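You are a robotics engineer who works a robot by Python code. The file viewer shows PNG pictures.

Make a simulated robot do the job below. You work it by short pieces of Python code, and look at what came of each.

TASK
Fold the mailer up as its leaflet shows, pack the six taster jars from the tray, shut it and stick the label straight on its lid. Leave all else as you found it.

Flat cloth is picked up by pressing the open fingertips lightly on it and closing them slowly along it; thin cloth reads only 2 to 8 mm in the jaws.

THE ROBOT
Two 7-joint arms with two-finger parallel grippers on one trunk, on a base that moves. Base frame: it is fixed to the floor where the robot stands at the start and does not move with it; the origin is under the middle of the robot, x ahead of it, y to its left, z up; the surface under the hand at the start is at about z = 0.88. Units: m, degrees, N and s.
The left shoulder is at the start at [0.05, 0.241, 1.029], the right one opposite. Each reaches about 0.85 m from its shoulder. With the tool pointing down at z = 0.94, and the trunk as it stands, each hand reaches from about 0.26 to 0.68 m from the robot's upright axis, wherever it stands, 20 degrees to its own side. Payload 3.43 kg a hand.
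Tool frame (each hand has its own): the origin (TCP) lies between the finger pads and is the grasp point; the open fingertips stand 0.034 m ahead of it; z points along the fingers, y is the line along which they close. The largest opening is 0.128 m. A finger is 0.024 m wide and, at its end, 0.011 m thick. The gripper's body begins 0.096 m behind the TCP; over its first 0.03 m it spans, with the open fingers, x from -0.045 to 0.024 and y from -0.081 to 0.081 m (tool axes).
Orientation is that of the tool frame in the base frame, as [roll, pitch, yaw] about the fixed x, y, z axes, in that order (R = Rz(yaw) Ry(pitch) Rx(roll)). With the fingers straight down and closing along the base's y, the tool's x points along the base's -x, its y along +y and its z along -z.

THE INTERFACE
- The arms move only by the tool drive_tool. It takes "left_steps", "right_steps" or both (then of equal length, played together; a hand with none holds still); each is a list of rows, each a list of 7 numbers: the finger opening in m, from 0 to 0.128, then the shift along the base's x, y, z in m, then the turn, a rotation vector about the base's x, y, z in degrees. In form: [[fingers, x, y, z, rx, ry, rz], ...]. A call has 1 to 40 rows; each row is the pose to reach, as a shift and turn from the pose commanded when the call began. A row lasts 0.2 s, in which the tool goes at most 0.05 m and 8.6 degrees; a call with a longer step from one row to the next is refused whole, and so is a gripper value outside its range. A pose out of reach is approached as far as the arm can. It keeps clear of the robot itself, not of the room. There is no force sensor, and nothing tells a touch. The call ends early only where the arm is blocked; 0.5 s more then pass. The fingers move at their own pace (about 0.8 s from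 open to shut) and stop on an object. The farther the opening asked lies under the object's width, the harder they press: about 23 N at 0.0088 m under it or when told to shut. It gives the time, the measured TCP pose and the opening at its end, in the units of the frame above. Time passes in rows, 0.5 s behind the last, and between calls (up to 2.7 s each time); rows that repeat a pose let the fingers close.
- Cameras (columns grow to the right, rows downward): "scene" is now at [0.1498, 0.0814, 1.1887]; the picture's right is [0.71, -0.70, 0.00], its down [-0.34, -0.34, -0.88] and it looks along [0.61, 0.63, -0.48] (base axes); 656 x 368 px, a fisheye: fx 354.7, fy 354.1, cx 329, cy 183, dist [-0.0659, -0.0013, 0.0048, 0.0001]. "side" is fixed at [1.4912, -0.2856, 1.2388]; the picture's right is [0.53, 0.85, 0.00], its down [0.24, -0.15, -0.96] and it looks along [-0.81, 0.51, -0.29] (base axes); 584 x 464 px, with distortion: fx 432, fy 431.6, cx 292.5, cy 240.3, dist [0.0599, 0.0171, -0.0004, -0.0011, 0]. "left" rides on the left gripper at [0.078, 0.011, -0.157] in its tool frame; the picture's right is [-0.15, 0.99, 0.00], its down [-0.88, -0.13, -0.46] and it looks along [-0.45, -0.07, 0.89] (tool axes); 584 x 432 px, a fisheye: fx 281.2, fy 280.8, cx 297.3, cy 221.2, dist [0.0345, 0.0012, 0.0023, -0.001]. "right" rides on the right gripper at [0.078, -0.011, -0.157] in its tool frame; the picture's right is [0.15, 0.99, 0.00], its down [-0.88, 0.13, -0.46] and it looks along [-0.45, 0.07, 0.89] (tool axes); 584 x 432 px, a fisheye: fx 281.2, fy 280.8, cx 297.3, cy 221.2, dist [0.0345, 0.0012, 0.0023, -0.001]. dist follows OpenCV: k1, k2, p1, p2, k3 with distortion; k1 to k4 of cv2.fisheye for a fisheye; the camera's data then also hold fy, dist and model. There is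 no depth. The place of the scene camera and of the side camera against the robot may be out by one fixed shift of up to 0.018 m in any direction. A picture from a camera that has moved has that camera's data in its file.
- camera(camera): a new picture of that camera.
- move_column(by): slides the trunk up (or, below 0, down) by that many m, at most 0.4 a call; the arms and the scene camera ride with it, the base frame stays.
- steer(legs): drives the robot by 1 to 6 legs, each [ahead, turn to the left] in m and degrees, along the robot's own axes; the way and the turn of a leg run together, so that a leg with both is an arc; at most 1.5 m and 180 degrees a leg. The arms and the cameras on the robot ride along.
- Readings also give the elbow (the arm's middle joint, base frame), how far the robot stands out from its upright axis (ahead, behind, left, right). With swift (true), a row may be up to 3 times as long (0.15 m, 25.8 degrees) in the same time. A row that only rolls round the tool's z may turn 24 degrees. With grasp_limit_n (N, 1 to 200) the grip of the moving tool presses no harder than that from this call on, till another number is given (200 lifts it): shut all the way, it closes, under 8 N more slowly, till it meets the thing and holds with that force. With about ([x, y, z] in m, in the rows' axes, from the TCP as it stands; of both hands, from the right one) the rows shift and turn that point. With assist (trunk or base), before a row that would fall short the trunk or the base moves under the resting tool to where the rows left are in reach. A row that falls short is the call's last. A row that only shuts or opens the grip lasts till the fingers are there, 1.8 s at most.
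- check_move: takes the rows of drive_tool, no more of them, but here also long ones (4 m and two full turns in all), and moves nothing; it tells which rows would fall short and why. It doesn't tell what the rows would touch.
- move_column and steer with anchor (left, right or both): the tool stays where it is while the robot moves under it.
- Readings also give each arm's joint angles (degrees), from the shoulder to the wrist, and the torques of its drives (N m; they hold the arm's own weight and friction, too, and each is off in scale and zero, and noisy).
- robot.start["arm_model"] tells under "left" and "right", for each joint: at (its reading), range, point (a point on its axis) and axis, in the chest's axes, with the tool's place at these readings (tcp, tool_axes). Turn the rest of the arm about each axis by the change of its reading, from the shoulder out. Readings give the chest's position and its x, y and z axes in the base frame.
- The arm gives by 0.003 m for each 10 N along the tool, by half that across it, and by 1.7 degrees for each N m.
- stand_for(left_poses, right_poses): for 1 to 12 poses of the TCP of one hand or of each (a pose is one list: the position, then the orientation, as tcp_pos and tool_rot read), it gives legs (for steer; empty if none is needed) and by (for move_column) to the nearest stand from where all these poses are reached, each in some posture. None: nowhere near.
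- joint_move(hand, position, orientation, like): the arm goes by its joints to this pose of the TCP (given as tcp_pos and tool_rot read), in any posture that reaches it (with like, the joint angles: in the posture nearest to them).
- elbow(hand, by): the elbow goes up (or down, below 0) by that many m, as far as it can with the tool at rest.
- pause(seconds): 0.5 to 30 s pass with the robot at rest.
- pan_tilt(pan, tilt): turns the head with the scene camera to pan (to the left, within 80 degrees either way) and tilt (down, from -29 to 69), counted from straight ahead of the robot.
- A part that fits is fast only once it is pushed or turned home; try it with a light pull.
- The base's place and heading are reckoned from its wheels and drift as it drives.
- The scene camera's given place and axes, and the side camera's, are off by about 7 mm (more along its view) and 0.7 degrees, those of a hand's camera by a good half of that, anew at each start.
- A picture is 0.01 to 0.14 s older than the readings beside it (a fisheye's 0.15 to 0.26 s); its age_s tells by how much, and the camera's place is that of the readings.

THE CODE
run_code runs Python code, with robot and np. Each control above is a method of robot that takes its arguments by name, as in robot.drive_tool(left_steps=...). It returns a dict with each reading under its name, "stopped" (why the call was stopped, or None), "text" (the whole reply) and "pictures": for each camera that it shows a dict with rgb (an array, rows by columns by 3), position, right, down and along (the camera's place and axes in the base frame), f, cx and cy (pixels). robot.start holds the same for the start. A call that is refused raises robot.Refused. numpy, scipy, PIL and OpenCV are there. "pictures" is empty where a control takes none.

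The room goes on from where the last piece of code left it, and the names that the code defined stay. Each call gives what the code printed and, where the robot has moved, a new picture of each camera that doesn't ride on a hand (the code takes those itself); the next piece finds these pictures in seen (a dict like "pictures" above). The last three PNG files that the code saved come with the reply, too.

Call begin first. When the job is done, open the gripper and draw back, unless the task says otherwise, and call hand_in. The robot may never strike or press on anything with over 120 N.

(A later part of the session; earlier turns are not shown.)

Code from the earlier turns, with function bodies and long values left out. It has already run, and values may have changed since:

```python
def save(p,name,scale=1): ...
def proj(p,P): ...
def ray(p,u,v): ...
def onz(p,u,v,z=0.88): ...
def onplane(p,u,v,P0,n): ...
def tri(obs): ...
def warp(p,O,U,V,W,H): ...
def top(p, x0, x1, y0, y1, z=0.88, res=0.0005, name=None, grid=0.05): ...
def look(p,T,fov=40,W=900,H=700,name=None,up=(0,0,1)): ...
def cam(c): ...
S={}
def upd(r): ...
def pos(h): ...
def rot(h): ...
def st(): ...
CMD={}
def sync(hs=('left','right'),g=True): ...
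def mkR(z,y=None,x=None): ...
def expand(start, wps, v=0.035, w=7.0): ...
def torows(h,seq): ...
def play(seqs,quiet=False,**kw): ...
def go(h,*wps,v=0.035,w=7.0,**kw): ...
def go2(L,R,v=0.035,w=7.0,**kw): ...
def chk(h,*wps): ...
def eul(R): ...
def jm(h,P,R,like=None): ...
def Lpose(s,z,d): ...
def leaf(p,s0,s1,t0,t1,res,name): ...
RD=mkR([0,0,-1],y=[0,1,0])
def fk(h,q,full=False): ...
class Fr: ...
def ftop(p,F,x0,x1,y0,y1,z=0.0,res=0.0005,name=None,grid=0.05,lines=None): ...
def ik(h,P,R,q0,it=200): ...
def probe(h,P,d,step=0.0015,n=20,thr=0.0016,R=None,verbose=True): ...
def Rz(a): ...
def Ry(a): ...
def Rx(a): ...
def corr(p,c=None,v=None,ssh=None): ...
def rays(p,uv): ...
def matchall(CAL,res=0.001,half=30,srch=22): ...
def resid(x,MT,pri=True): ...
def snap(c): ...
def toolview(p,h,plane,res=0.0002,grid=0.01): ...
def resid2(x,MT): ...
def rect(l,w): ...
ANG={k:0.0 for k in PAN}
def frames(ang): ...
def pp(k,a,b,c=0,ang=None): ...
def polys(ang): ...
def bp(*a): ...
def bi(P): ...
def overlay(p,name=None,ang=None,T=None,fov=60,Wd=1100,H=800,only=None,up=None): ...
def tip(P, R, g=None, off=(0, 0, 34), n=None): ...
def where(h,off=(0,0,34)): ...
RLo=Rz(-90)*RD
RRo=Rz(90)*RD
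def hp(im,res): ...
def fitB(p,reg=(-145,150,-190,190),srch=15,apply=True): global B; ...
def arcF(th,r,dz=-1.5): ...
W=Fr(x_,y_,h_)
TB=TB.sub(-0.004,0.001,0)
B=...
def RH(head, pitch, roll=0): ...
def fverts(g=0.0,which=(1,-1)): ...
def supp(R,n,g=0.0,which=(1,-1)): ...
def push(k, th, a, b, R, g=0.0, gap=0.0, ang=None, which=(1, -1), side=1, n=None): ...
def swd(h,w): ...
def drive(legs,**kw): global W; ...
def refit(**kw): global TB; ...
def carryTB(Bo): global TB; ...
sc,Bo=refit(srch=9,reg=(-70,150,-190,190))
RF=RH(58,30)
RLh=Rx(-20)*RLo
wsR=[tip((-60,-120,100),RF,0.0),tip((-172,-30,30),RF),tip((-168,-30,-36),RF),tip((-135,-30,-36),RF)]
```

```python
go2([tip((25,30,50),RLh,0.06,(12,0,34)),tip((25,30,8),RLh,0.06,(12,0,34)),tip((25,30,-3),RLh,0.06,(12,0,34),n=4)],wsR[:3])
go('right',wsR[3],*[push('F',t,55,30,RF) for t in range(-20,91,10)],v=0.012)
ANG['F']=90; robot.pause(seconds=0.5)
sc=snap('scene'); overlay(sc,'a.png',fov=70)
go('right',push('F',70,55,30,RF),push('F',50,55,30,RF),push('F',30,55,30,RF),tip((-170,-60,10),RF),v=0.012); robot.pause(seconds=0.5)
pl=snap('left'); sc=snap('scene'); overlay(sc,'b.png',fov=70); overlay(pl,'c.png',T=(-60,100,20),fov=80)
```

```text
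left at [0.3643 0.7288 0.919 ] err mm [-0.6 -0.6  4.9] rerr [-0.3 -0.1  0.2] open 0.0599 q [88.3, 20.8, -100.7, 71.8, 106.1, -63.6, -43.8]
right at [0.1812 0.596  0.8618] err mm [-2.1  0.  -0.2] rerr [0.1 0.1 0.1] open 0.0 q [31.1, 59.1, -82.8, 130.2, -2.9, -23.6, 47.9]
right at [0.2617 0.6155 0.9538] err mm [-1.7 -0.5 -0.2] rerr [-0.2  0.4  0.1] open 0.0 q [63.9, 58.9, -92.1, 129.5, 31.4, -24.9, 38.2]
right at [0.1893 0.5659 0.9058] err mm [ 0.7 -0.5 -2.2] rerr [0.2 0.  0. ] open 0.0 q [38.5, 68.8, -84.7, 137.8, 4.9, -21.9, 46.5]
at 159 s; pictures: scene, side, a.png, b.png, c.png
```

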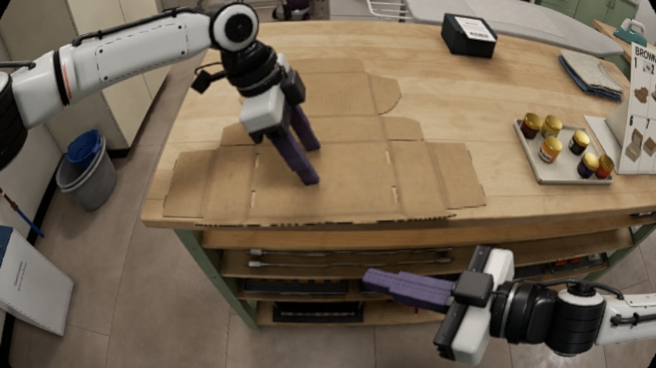

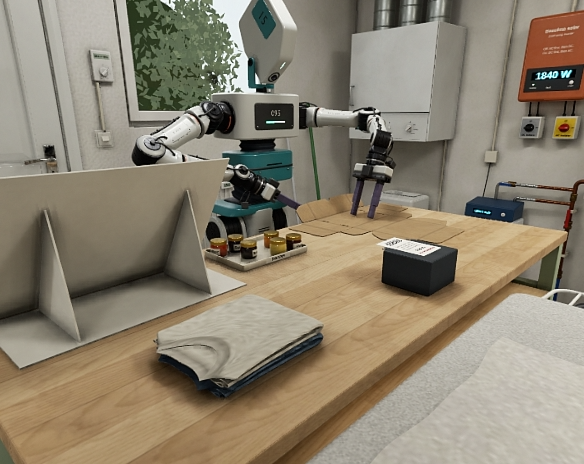

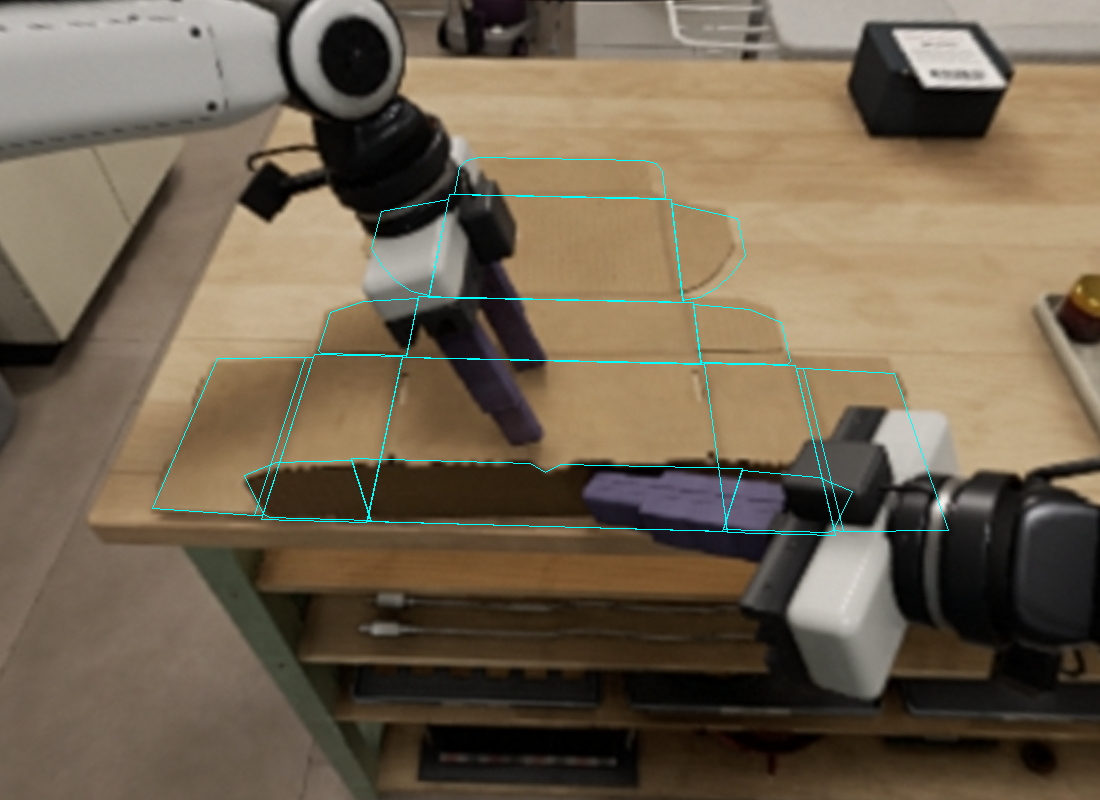

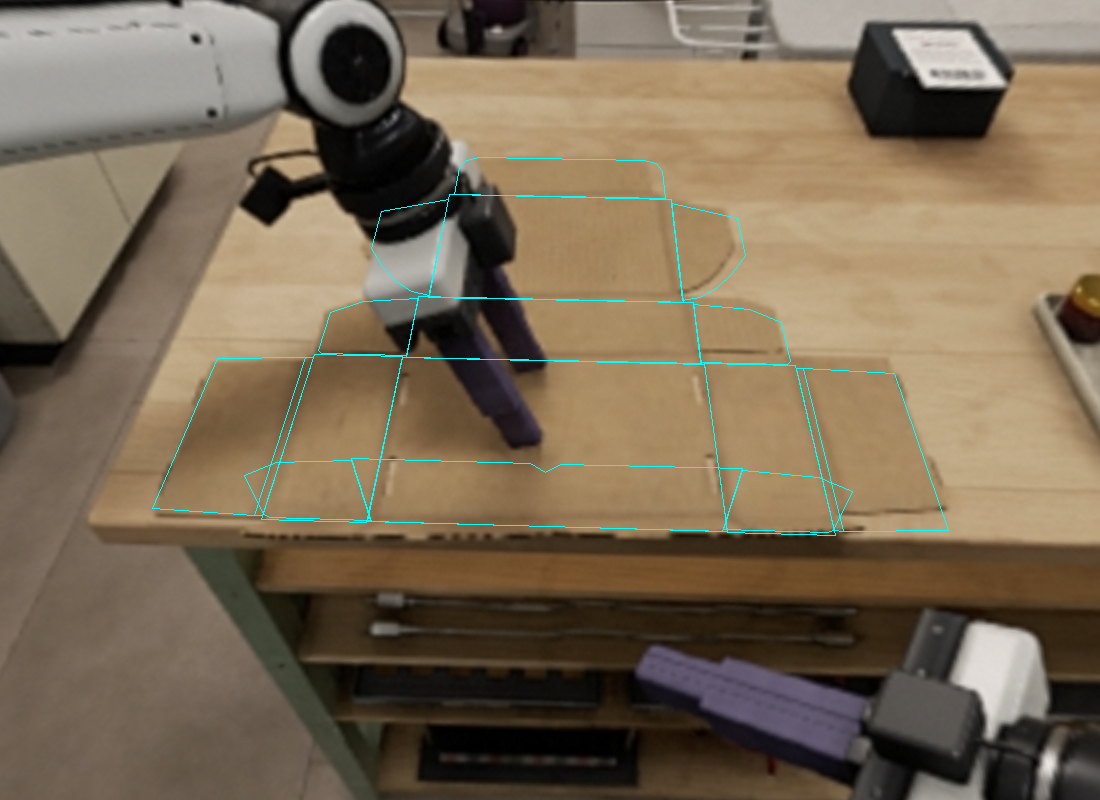

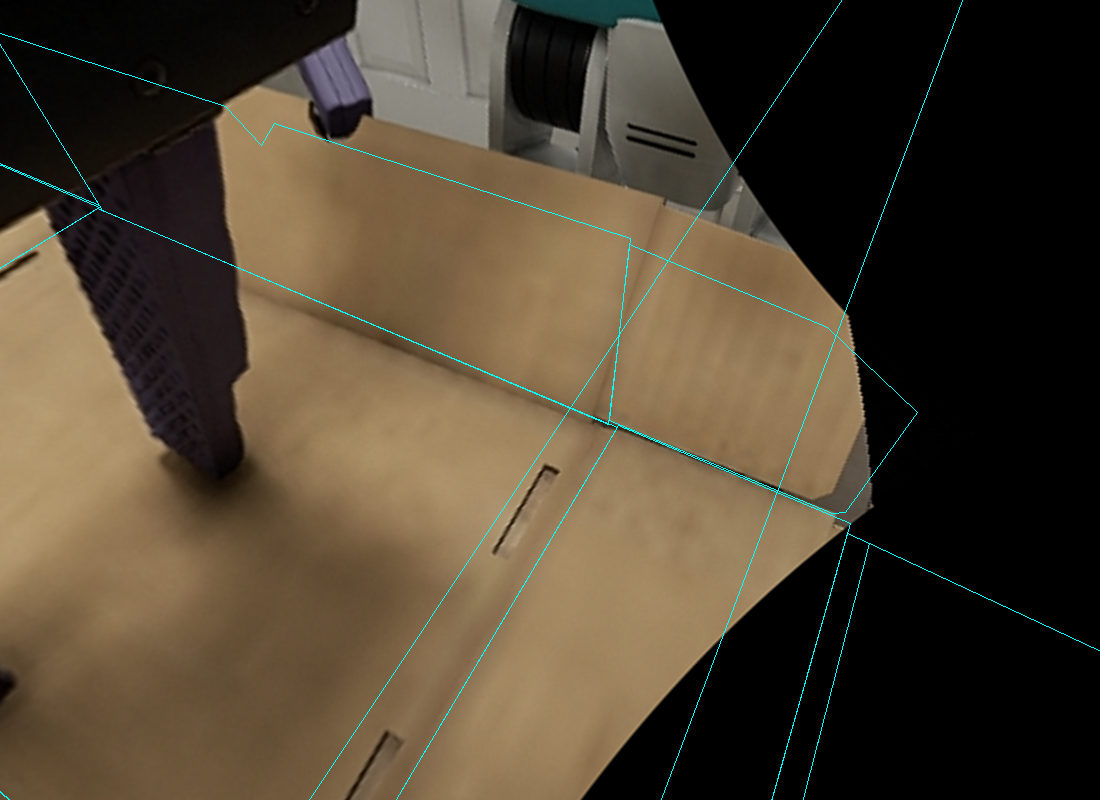

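```python
def solveang(q,k,a,b,uv,ang=None,lo=-30,hi=185):
    best=[]
    for t in np.arange(lo,hi,0.5):
        A=dict(ang or ANG); A[k]=t; best.append((np.linalg.norm(proj(q,bp(pp(k,a,b,0,A)))[0]-uv),t))
    e,t=min(best); print(k,'angle',t,'px err %.1f'%e); return t
fitB(sc,srch=9,reg=(-60,150,-250,250))
q=look(sc,bp(0,0,40),70,1100,800)
ANG['F']=48
go('left',tip((25,30,10),RLh,0.06,(12,0,34)),tip((30,20,10),RLh,0.06,(12,0,34)),tip((30,20,-4),RLh,0.06,(12,0,34),n=4))
go('right',tip((-160,-20,10),RF),*[push('F',t,57,15+5,RF) for t in range(35,136,10)],v=0.012)
ANG['F']=135; robot.pause(seconds=0.5)
pl=snap('left'); overlay(pl,'a.png',T=(-60,100,20),fov=80)
go('right',*[push('F',t,57,20,RF) for t in (115,95,75,55)],tip((-170,-60,30),RF),v=0.012); robot.pause(seconds=0.5)
pl=snap('left'); sc=snap('scene'); fitB(sc,srch=9,reg=(-10,150,-250,250)); ANG['F']=90; qs=overlay(sc,'b.png',fov=70); ql=overlay(pl,'c.png',T=(-60,100,20),fov=80)
```

```text
fit ncc 0.80 moved [ 6. -1.] 2.31 in W [0.5269 0.0069] 2.07
left at [0.3781 0.7209 0.9189] err mm [ 1.  -1.4  5.8] rerr [-0.2 -0.1 -0.3] open 0.0603 q [88.9, 18.1, -101.7, 68.4, 107.3, -63.1, -43.0]
right at [0.3104 0.6357 0.9481] err mm [-1.9  0.5  1.1] rerr [-0.   0.3  0.2] open 0.0 q [75.4, 52.9, -101.6, 117.4, 45.0, -15.7, 29.3]
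right at [0.1993 0.5599 0.9274] err mm [-0.7 -0.6 -0.6] rerr [ 0.   0.1 -0.2] open 0.0 q [49.3, 71.8, -90.0, 138.3, 17.3, -18.7, 39.2]
fit ncc 0.80 moved [ 5.9 -0.8] 1.57 in W [0.5329 0.0063] 3.64
at 169 s; pictures: scene, side, a.png, b.png, c.png
```

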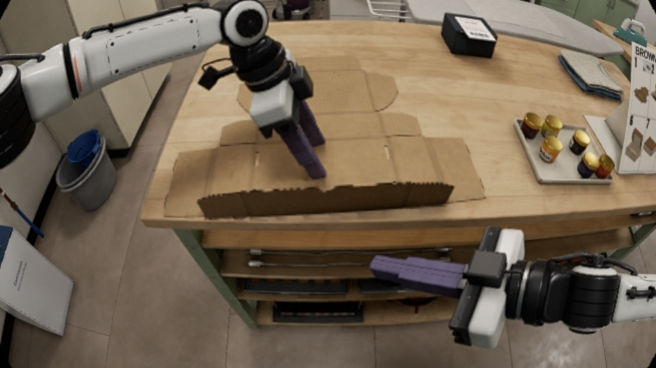

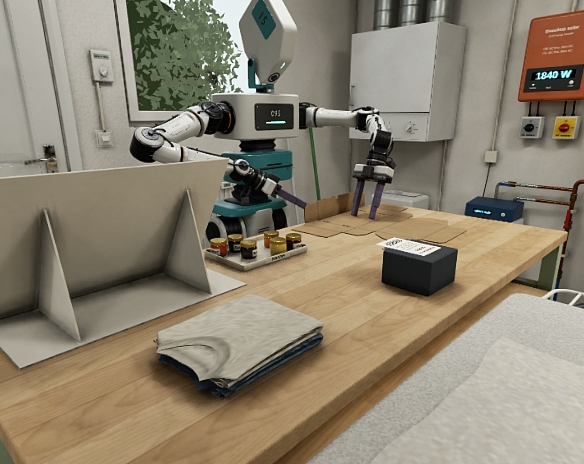

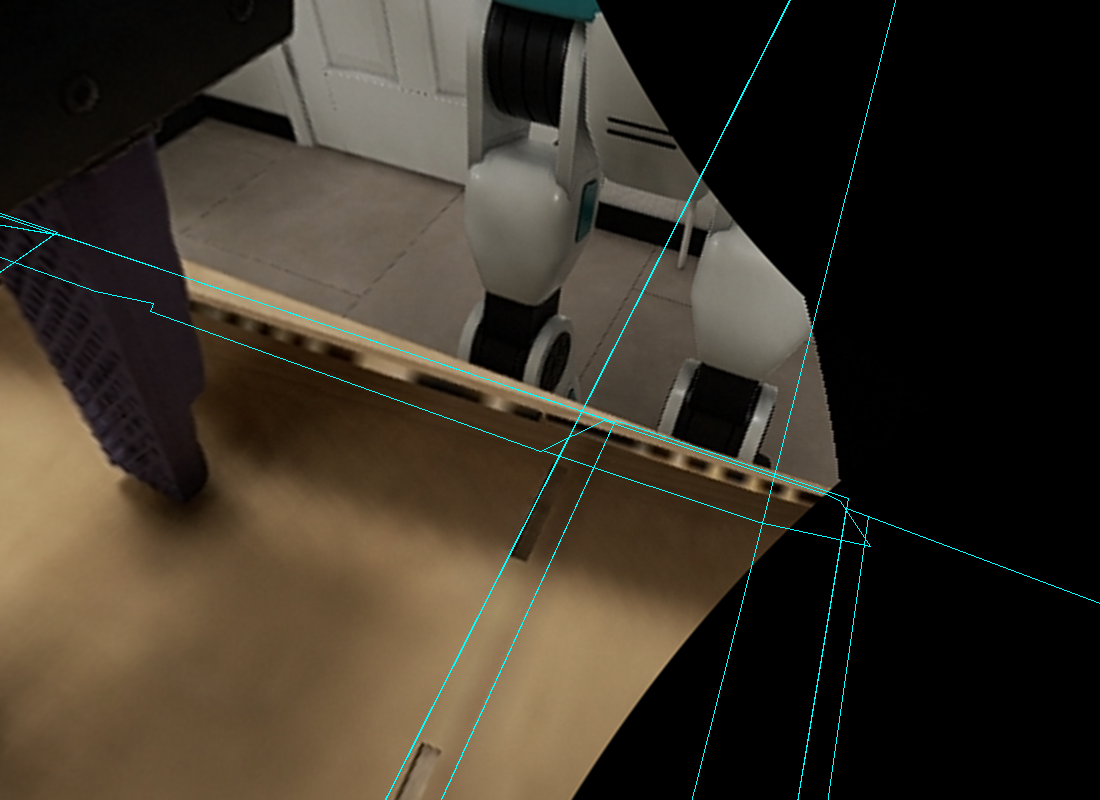

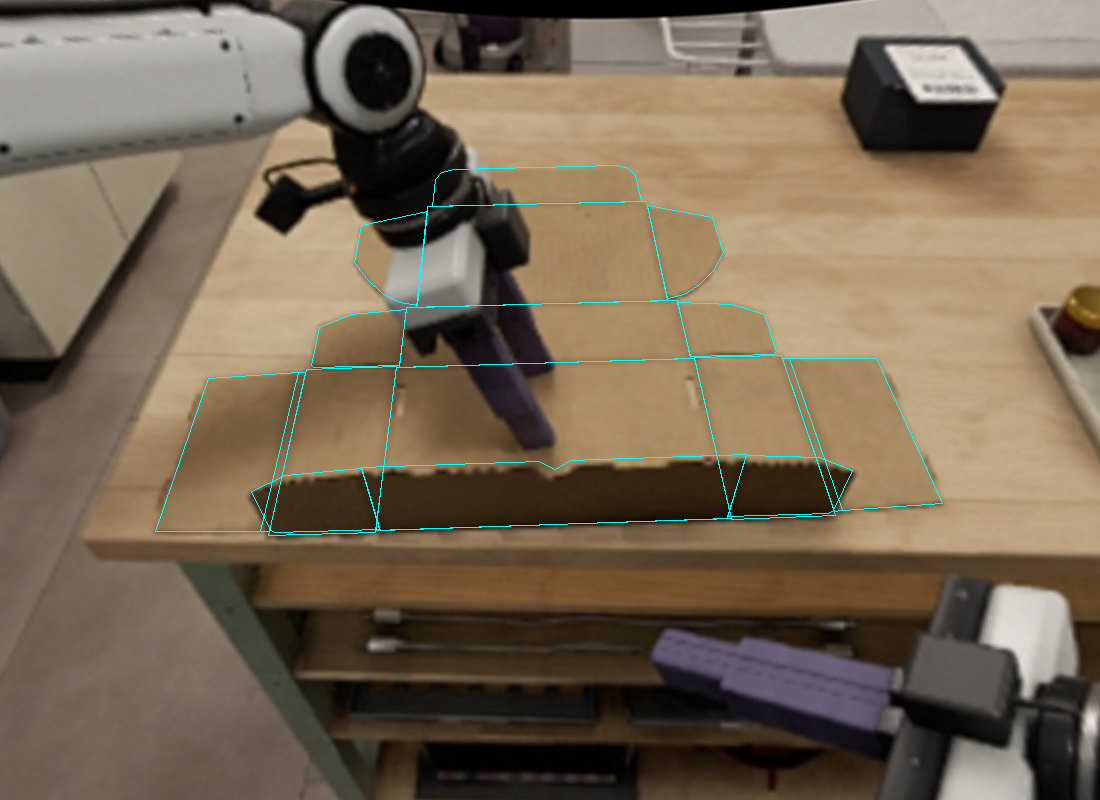

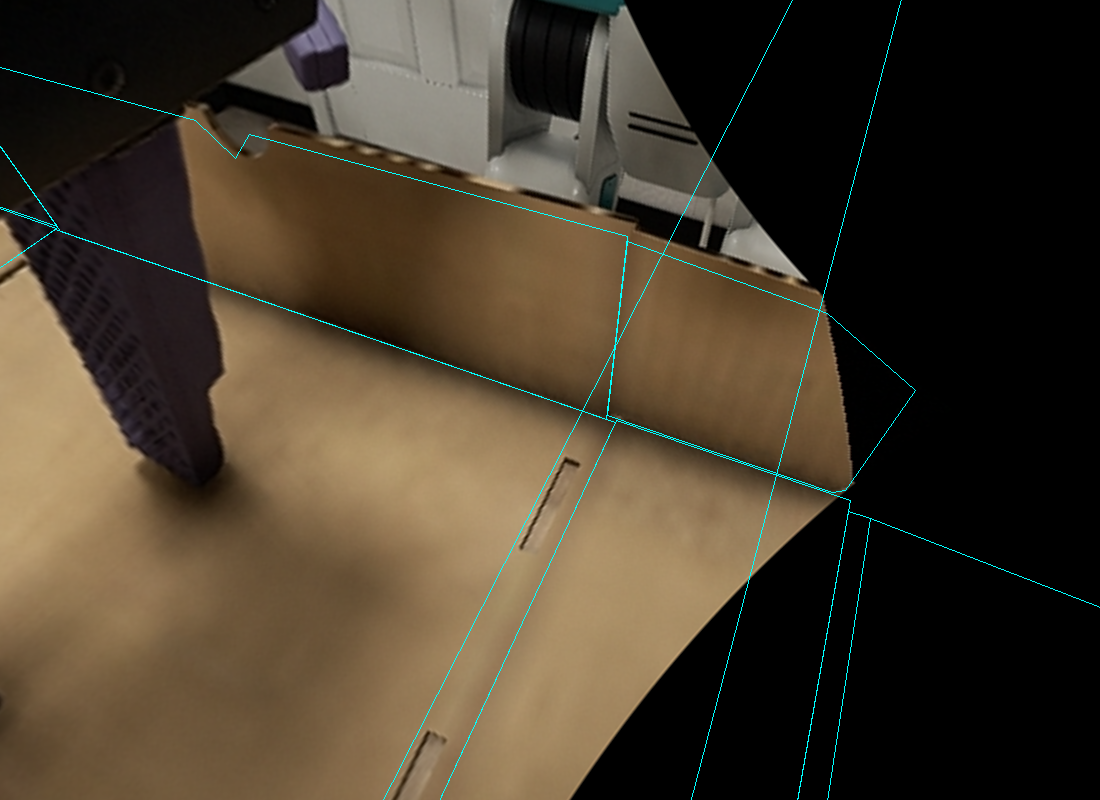

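```python
ANG['F']=87
go2([tip((30,20,20),RLh,0.06,(12,0,34)),tip((30,60,100),RLh,0.06,(12,0,34)),tip((30,200,130),RLo,0.0)],[tip((-150,-80,60),RH(70,50),0.0),tip((-110,-60,130),RRo,0.04)],quiet=True)
sc,Bo=refit(srch=6,reg=(-10,300,-250,250))
drive([[0.11,0]]); sc,Bo=refit(srch=9,reg=(-10,300,-250,250)); carryTB(Bo)
print('box in table frame',TB.inv(B.p(0,0,0)),B.yaw-TB.yaw)
go('right',tip((-75.5,0,100),RRo,0.04),tip((-75.5,0,20),RRo,0.04))
RU=RH(-90,28)
chk('left',tip((120,230,100),RU),tip((120,205,14),RU),tip((120,80,14),RU),tip((100,70,60),RH(-105,28)),tip((30,60,75),RH(-110,28)))
robot.pause(seconds=0.5); overlay(snap('right'),'a.png',T=(-60,-30,30),fov=80)
```

```text
fit ncc 0.77 moved [ 0.2 -0.1] 0.04 in W [0.5331 0.0062] 3.68
base [-0.0485, 0.5844, 14.7] None
fit ncc 0.76 moved [2.2 1.7] 0.05 in W [0.4256 0.0052] 3.32
box in table frame [ 0.0891 -0.3002  0.    ] 3.7418931291873267
right at [0.2873 0.6731 0.936 ] err mm [-2.7 -1.   1. ] rerr [ 0.2  0.1 -0.2] open 0.0399 q [102.9, 11.4, -109.8, 109.7, 96.6, -69.6, 1.7]
every row is in reach
at 177 s; pictures: scene, side, a.png
```

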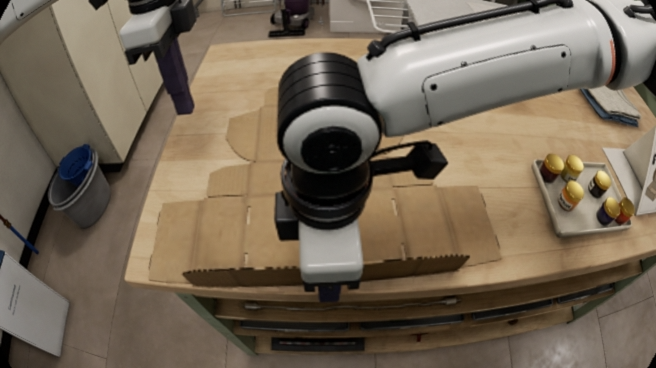

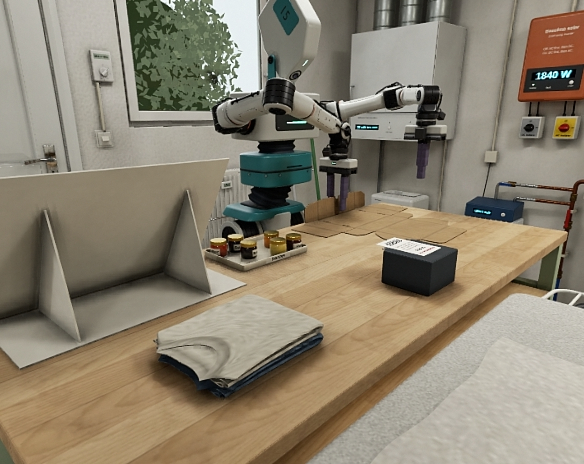

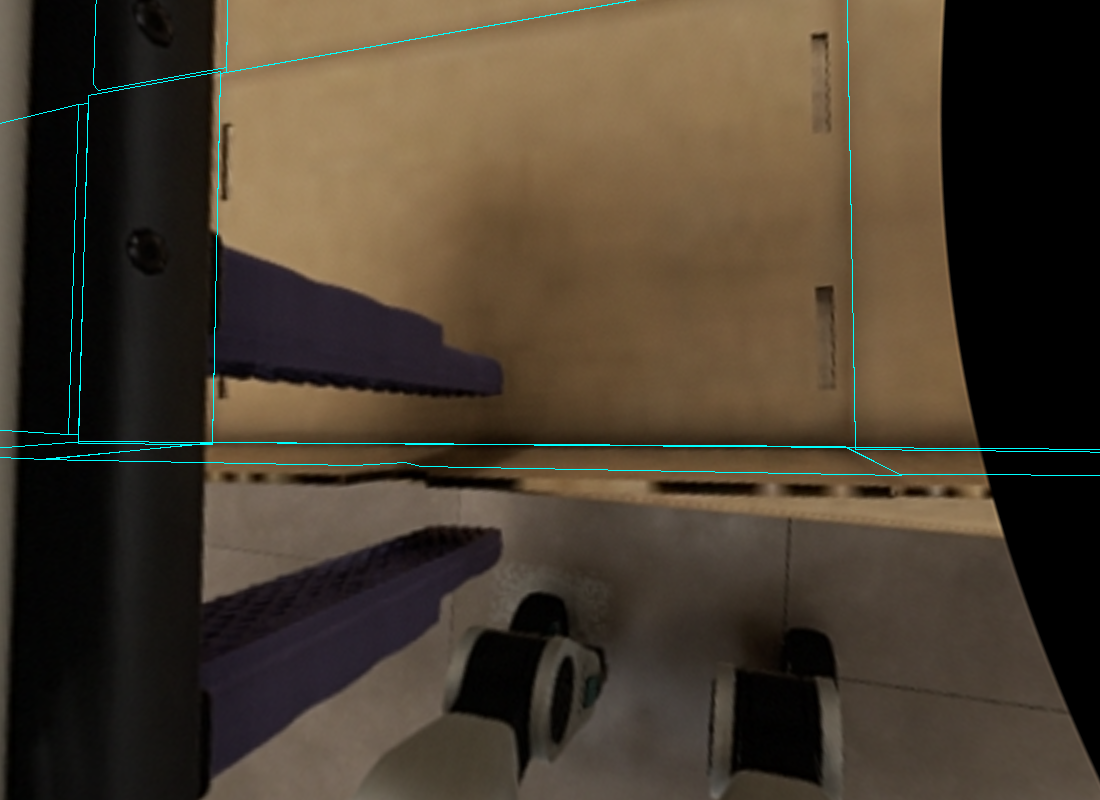

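```python
go('right',(None,None,0.0))
B=TB.sub(0.11,-0.297,0)
go2([tip((120,240,90),RU,0.0)],[tip((-75.5,0,24),RRo,0.0,n=2),tip((-75.5,0,26),RRo,0.0,n=4)],v=0.02)
go2([tip((120,215,25),RU,0.0)],[tip((-66,0,115),RRo,0.0)],v=0.015)
robot.pause(seconds=0.5); pl=snap('left'); overlay(pl,'a.png',T=(100,120,20),fov=90); overlay(snap('scene'),'b.png',fov=85)
```

```text
right at [0.2874 0.6731 0.936 ] err mm [-2.6 -1.   1. ] rerr [ 0.3  0.2 -0. ] open 0.003 q [102.9, 11.4, -109.8, 109.7, 96.6, -69.6, 1.6]
left at [0.4306 0.9968 0.9871] err mm [-0.4 -0.2  0.1] rerr [-0.3 -0.5  0.1] open 0.0 q [74.8, 46.4, -81.9, 44.0, 147.3, -87.8, -100.1]
right at [0.3062 0.6864 0.9427] err mm [-2.  -0.7  1.7] rerr [ 0.2 -0.  -0.1] open 0.003 q [103.3, 10.4, -108.5, 104.6, 99.1, -71.3, 1.0]
left at [0.4366 0.9722 0.9223] err mm [-0.6 -0.6  0.3] rerr [-0.2  0.   0.3] open 0.0 q [65.5, 41.0, -73.3, 39.9, 140.4, -85.7, -103.2]
right at [0.3161 0.6883 1.0309] err mm [-1.3 -1.1  0.9] rerr [ 0.2  0.  -0.1] open 0.003 q [111.1, 12.2, -101.0, 101.8, 109.3, -79.9, -3.7]
at 182 s; pictures: scene, side, a.png, b.png
```

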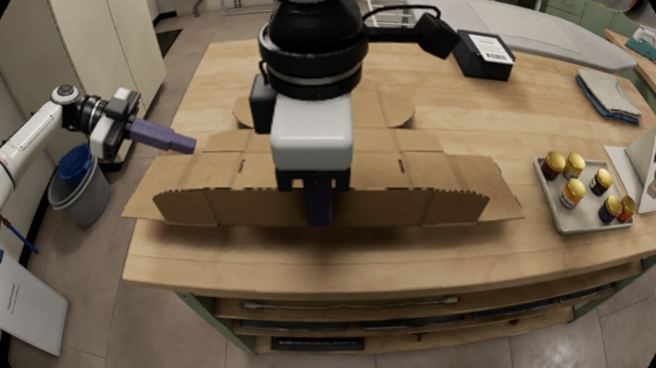

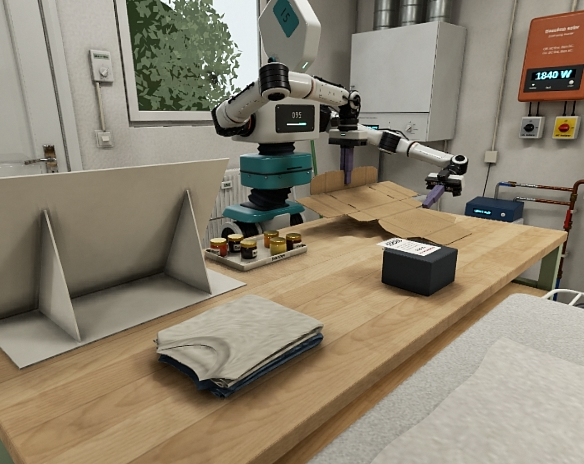

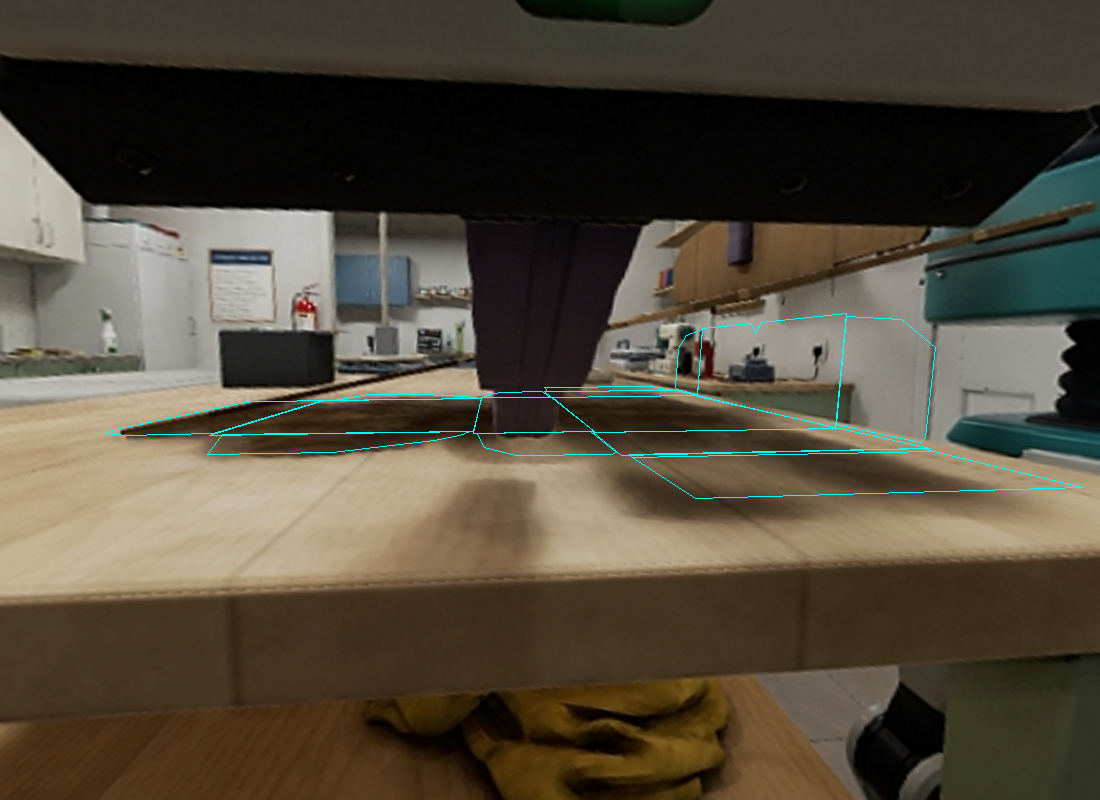

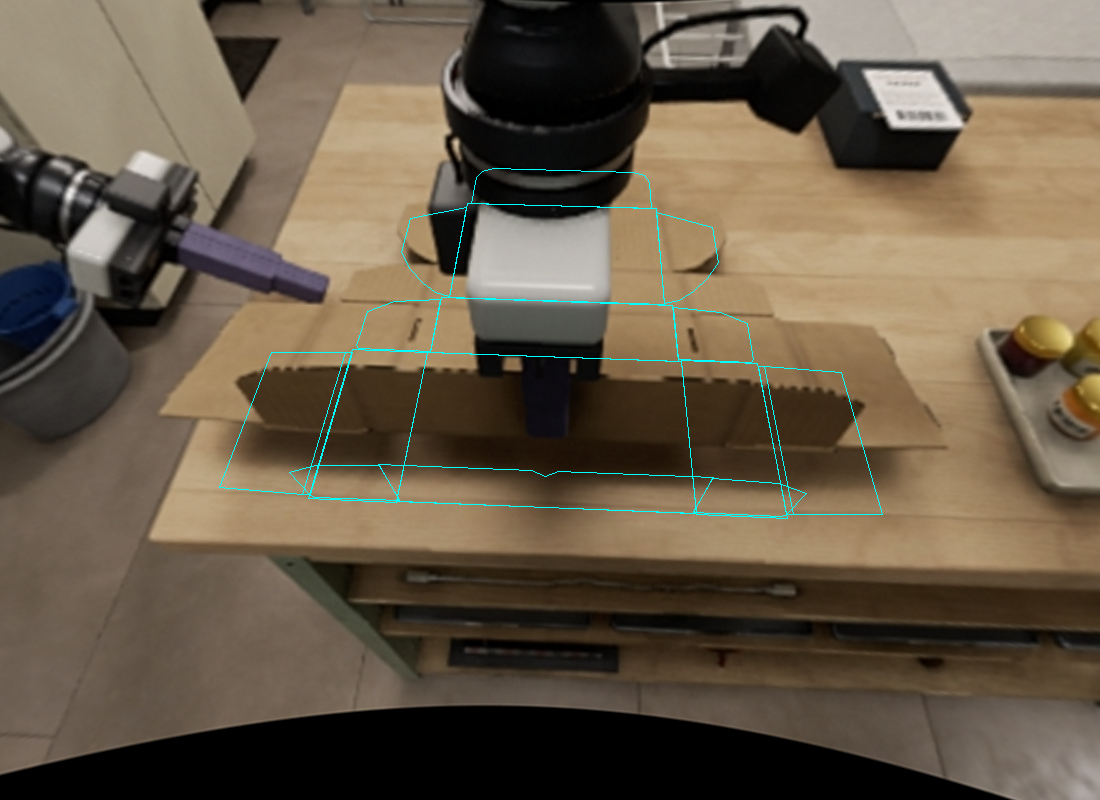

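```python
c0=list(CMD['right']); drive([[0.08,0]],anchor='right'); print(pos('right')-c0[0]); st()
RU=RH(-110,28); dU=RU.apply([0,0,1])
wsL=[tip((170,215,25),RU,0.0),tip((170,205,15),RU),tip((127,88,15),RU)]
chk('left',*wsL,push('K',45,52,85,RU),push('K',90,52,85,RU),push('K',130,52,85,RU)); print([round(swd('left',w),3) for w in wsL])
```

```text
base [0.0261, 0.6075, 14.9] None
[-0.0014  0.0014  0.0014]
left [0.5129, 0.9945, 0.9225] [-179.8, 62.1, 104.9] open 0.0 q [65.3, 40.9, -73.3, 39.8, 140.4, -85.6, -103.4] elb [0.1885, 1.094, 1.1099]
right [0.316, 0.6908, 1.0314] [-179.9, 0.2, -75.7] open 0.003 q [113.8, 11.8, -98.7, 116.4, 109.6, -76.7, 10.9] elb [0.4249, 0.4124, 1.3279]
t 184.3 base [0.0261, 0.6075, 14.9] chest [0.0295, 0.6064, 1.208] stopped None
left hand would fall short: row 1, 2 (row 1: the arm is stretched; short by 0.007 m and 9.0 degrees; another posture of the arm reaches the last pose; with assist the robot looks for a place from which the rows are in reach)
[np.float64(0.63), np.float64(0.63), np.float64(0.563)]
at 184 s; pictures: scene, side
```

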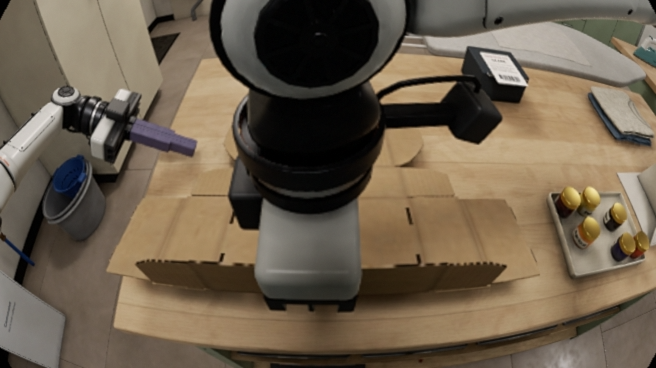

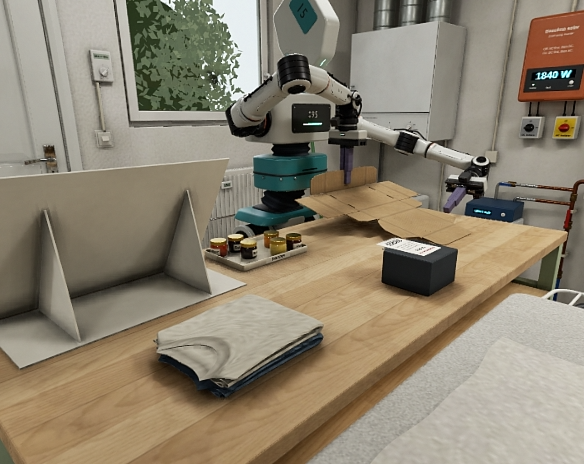

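```python
wsL=[tip((155,205,15),RH(-92,28),0.0),tip((142,150,15),RH(-100,28)),tip((127,88,15),RU)]
chk('left',*wsL)
ok=go('left',*wsL,v=0.02)
robot.pause(seconds=0.5); overlay(snap('left'),'a.png',T=(100,60,20),fov=90,only=[])
go('right',tip((-75.5,0,22),RRo,0.0),v=0.015); print(W.inv(pos('right')))
go('right',(None,None,0.04)); go('right',tip((-75.5,0,100),RRo,0.04),tip((-20,-170,120),RRo,0.06),quiet=True)
sc,Bo=refit(srch=9,reg=(-10,60,-250,250)); ANG['K']=22; overlay(sc,'b.png',fov=95)
```

```text
every row is in reach
left at [0.4866 0.8526 0.9116] err mm [ 0.9  0.4 -0.4] rerr [0.2 0.1 0.2] open 0.0 q [64.6, 33.6, -76.6, 53.5, 136.0, -84.4, -102.0]
right at [0.3091 0.6863 0.9387] err mm [ 0.9 -0.8  1.7] rerr [ 0.8 -0.1 -1.1] open 0.0037 q [105.4, 8.8, -109.3, 119.3, 95.1, -67.4, 18.4]
[0.2937 0.0034 0.0577]
right at [0.3074 0.6869 0.9374] err mm [-0.8 -0.2  0.4] rerr [-0.1  0.2 -0.1] open 0.0399 q [105.2, 7.9, -109.3, 118.3, 96.1, -68.2, 17.0]
fit ncc 0.26 moved [-0.6 -9.3] -0.81 in W [ 0.3679 -0.0057] -1.43
at 192 s; pictures: scene, side, a.png, b.png
```

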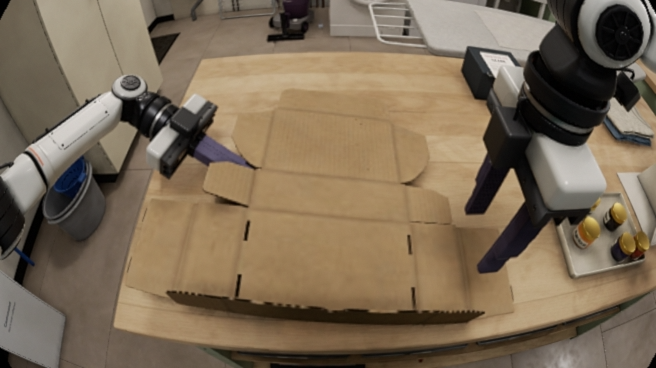

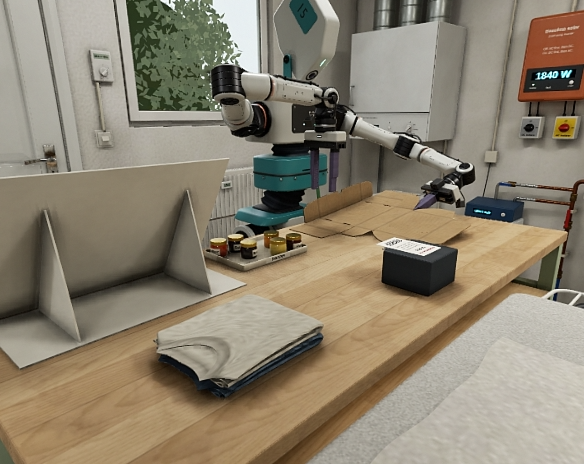

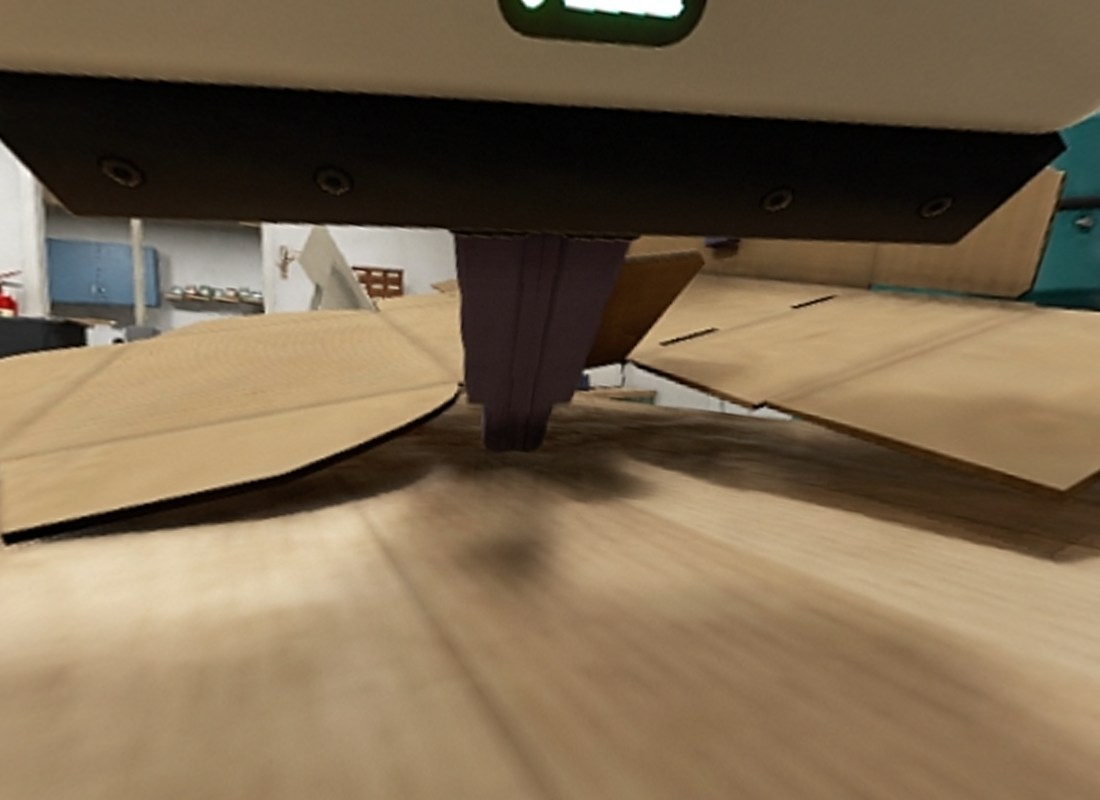

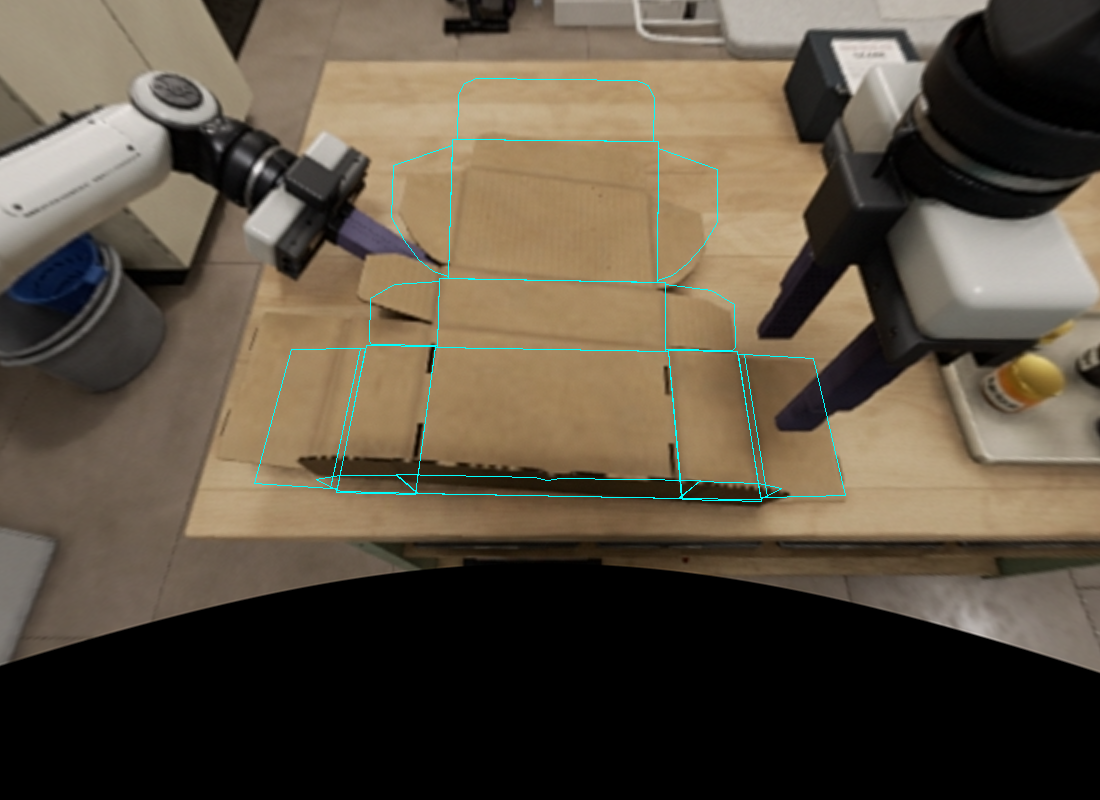

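```python
B=Bo
RHh=RH(90,55)
go('right',tip((-15,-10,70),RHh,0.07,(12,0,34)),tip((-15,-10,35),RHh,0.07,(12,0,34)))
go('right',tip((-15,-10,-6),RHh,0.07,(12,0,34)),v=0.008)
sc,Bo=refit(srch=12,reg=(-10,66,-250,250)); ANG['K']=35; overlay(sc,'b.png',fov=95); pr=snap('right'); fitB(pr,srch=6,reg=(-66,66,-180,120),apply=False); overlay(pr,'a.png',T=(40,-60,20),fov=100)
```

```text
right at [0.3715 0.6809 0.9482] err mm [-0.2 -2.1 -2.5] rerr [ 0. -0.  0.] open 0.0705 q [92.1, 42.6, -105.9, 125.0, 88.6, -42.6, -9.7]
right at [0.3722 0.6826 0.919 ] err mm [ 0.5 -0.4  9.3] rerr [ 1.  -1.3 -0.4] open 0.07 q [87.9, 42.2, -107.9, 123.7, 81.1, -39.4, -8.2]
fit ncc 0.54 moved [  3.7 -10.5] -3.13 in W [ 0.3721 -0.007 ] -3.75
fit ncc 0.23 moved [-2.5  1.4] 0.68 in W [ 0.3697 -0.0054] -3.07
at 197 s; pictures: scene, side, b.png, a.png
```

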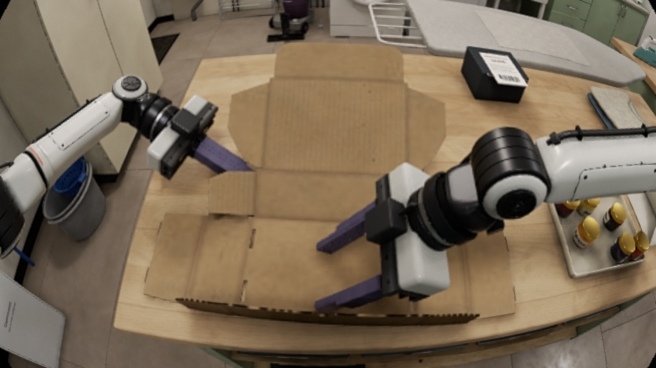

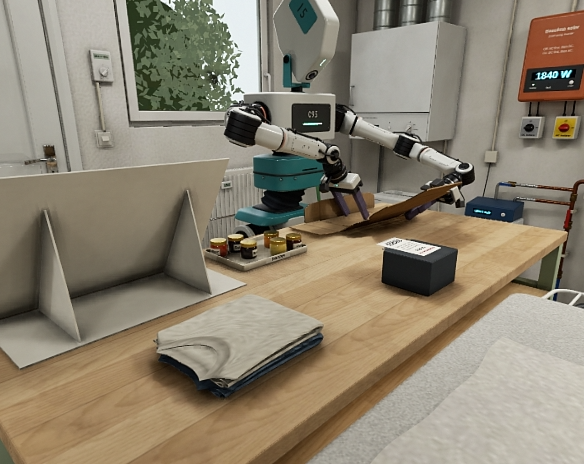

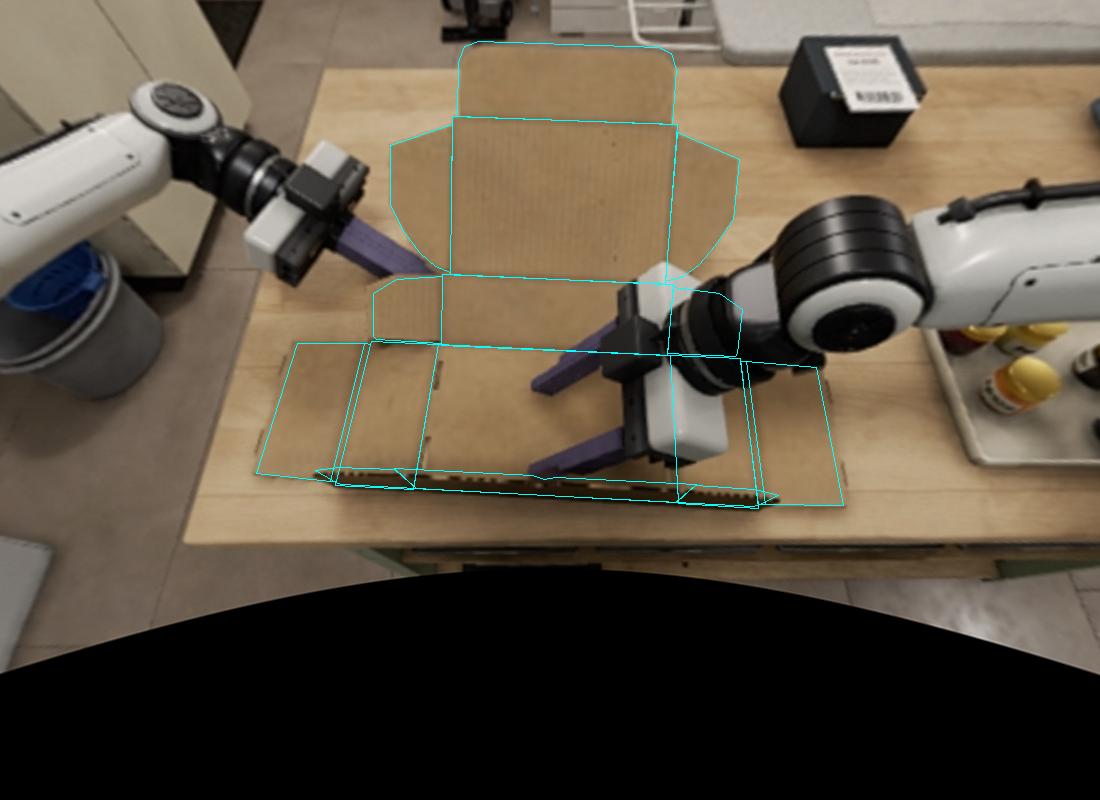

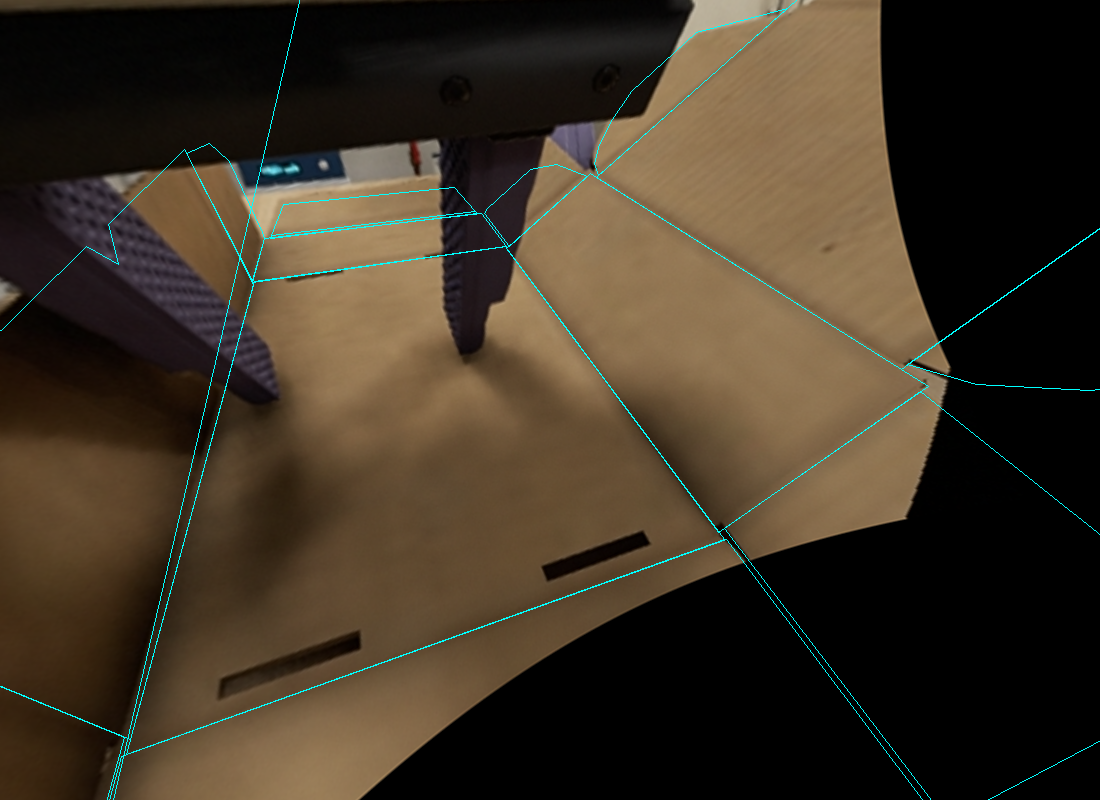

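```python
def pushlid(K,lid,a,y,R,gap=0,n=None):
    A=dict(ANG); A['K']=K; return push('lid',lid,a,y,R,ang=A,gap=gap,n=n)
ws=[push('K',40,60,85,RU,gap=4),push('K',47,66,82,RU,gap=2),pushlid(54,3,10,78,RU,gap=1),pushlid(60,8,25,72,RU),pushlid(66,12,38,64,RU),pushlid(72,15,48,56,RU),pushlid(78,17,55,50,RU)]
print([round(swd('left',w),3) for w in ws]); chk('left',*ws)
go('left',*ws,v=0.012); robot.pause(seconds=0.5)
ANG['K']=78; ANG['lid']=17
sc,Bo=refit(srch=9,reg=(-10,66,-250,250)); overlay(sc,'a.png',fov=95,T=(30,0,80)); overlay(snap('right'),'b.png',T=(40,-60,40),fov=100)
```

```text
[np.float64(0.583), np.float64(0.578), np.float64(0.574), np.float64(0.566), np.float64(0.552), np.float64(0.535), np.float64(0.517)]
every row is in reach
left at [0.4755 0.7943 1.0229] err mm [0.7 0.9 1.7] rerr [ 0.1 -0.   0.2] open 0.0 q [72.3, 36.5, -74.2, 72.2, 136.5, -81.0, -84.7]
fit ncc 0.66 moved [-0.3 -4.5] -4.2 in W [ 0.3715 -0.0114] -7.95
at 201 s; pictures: scene, side, a.png, b.png
```

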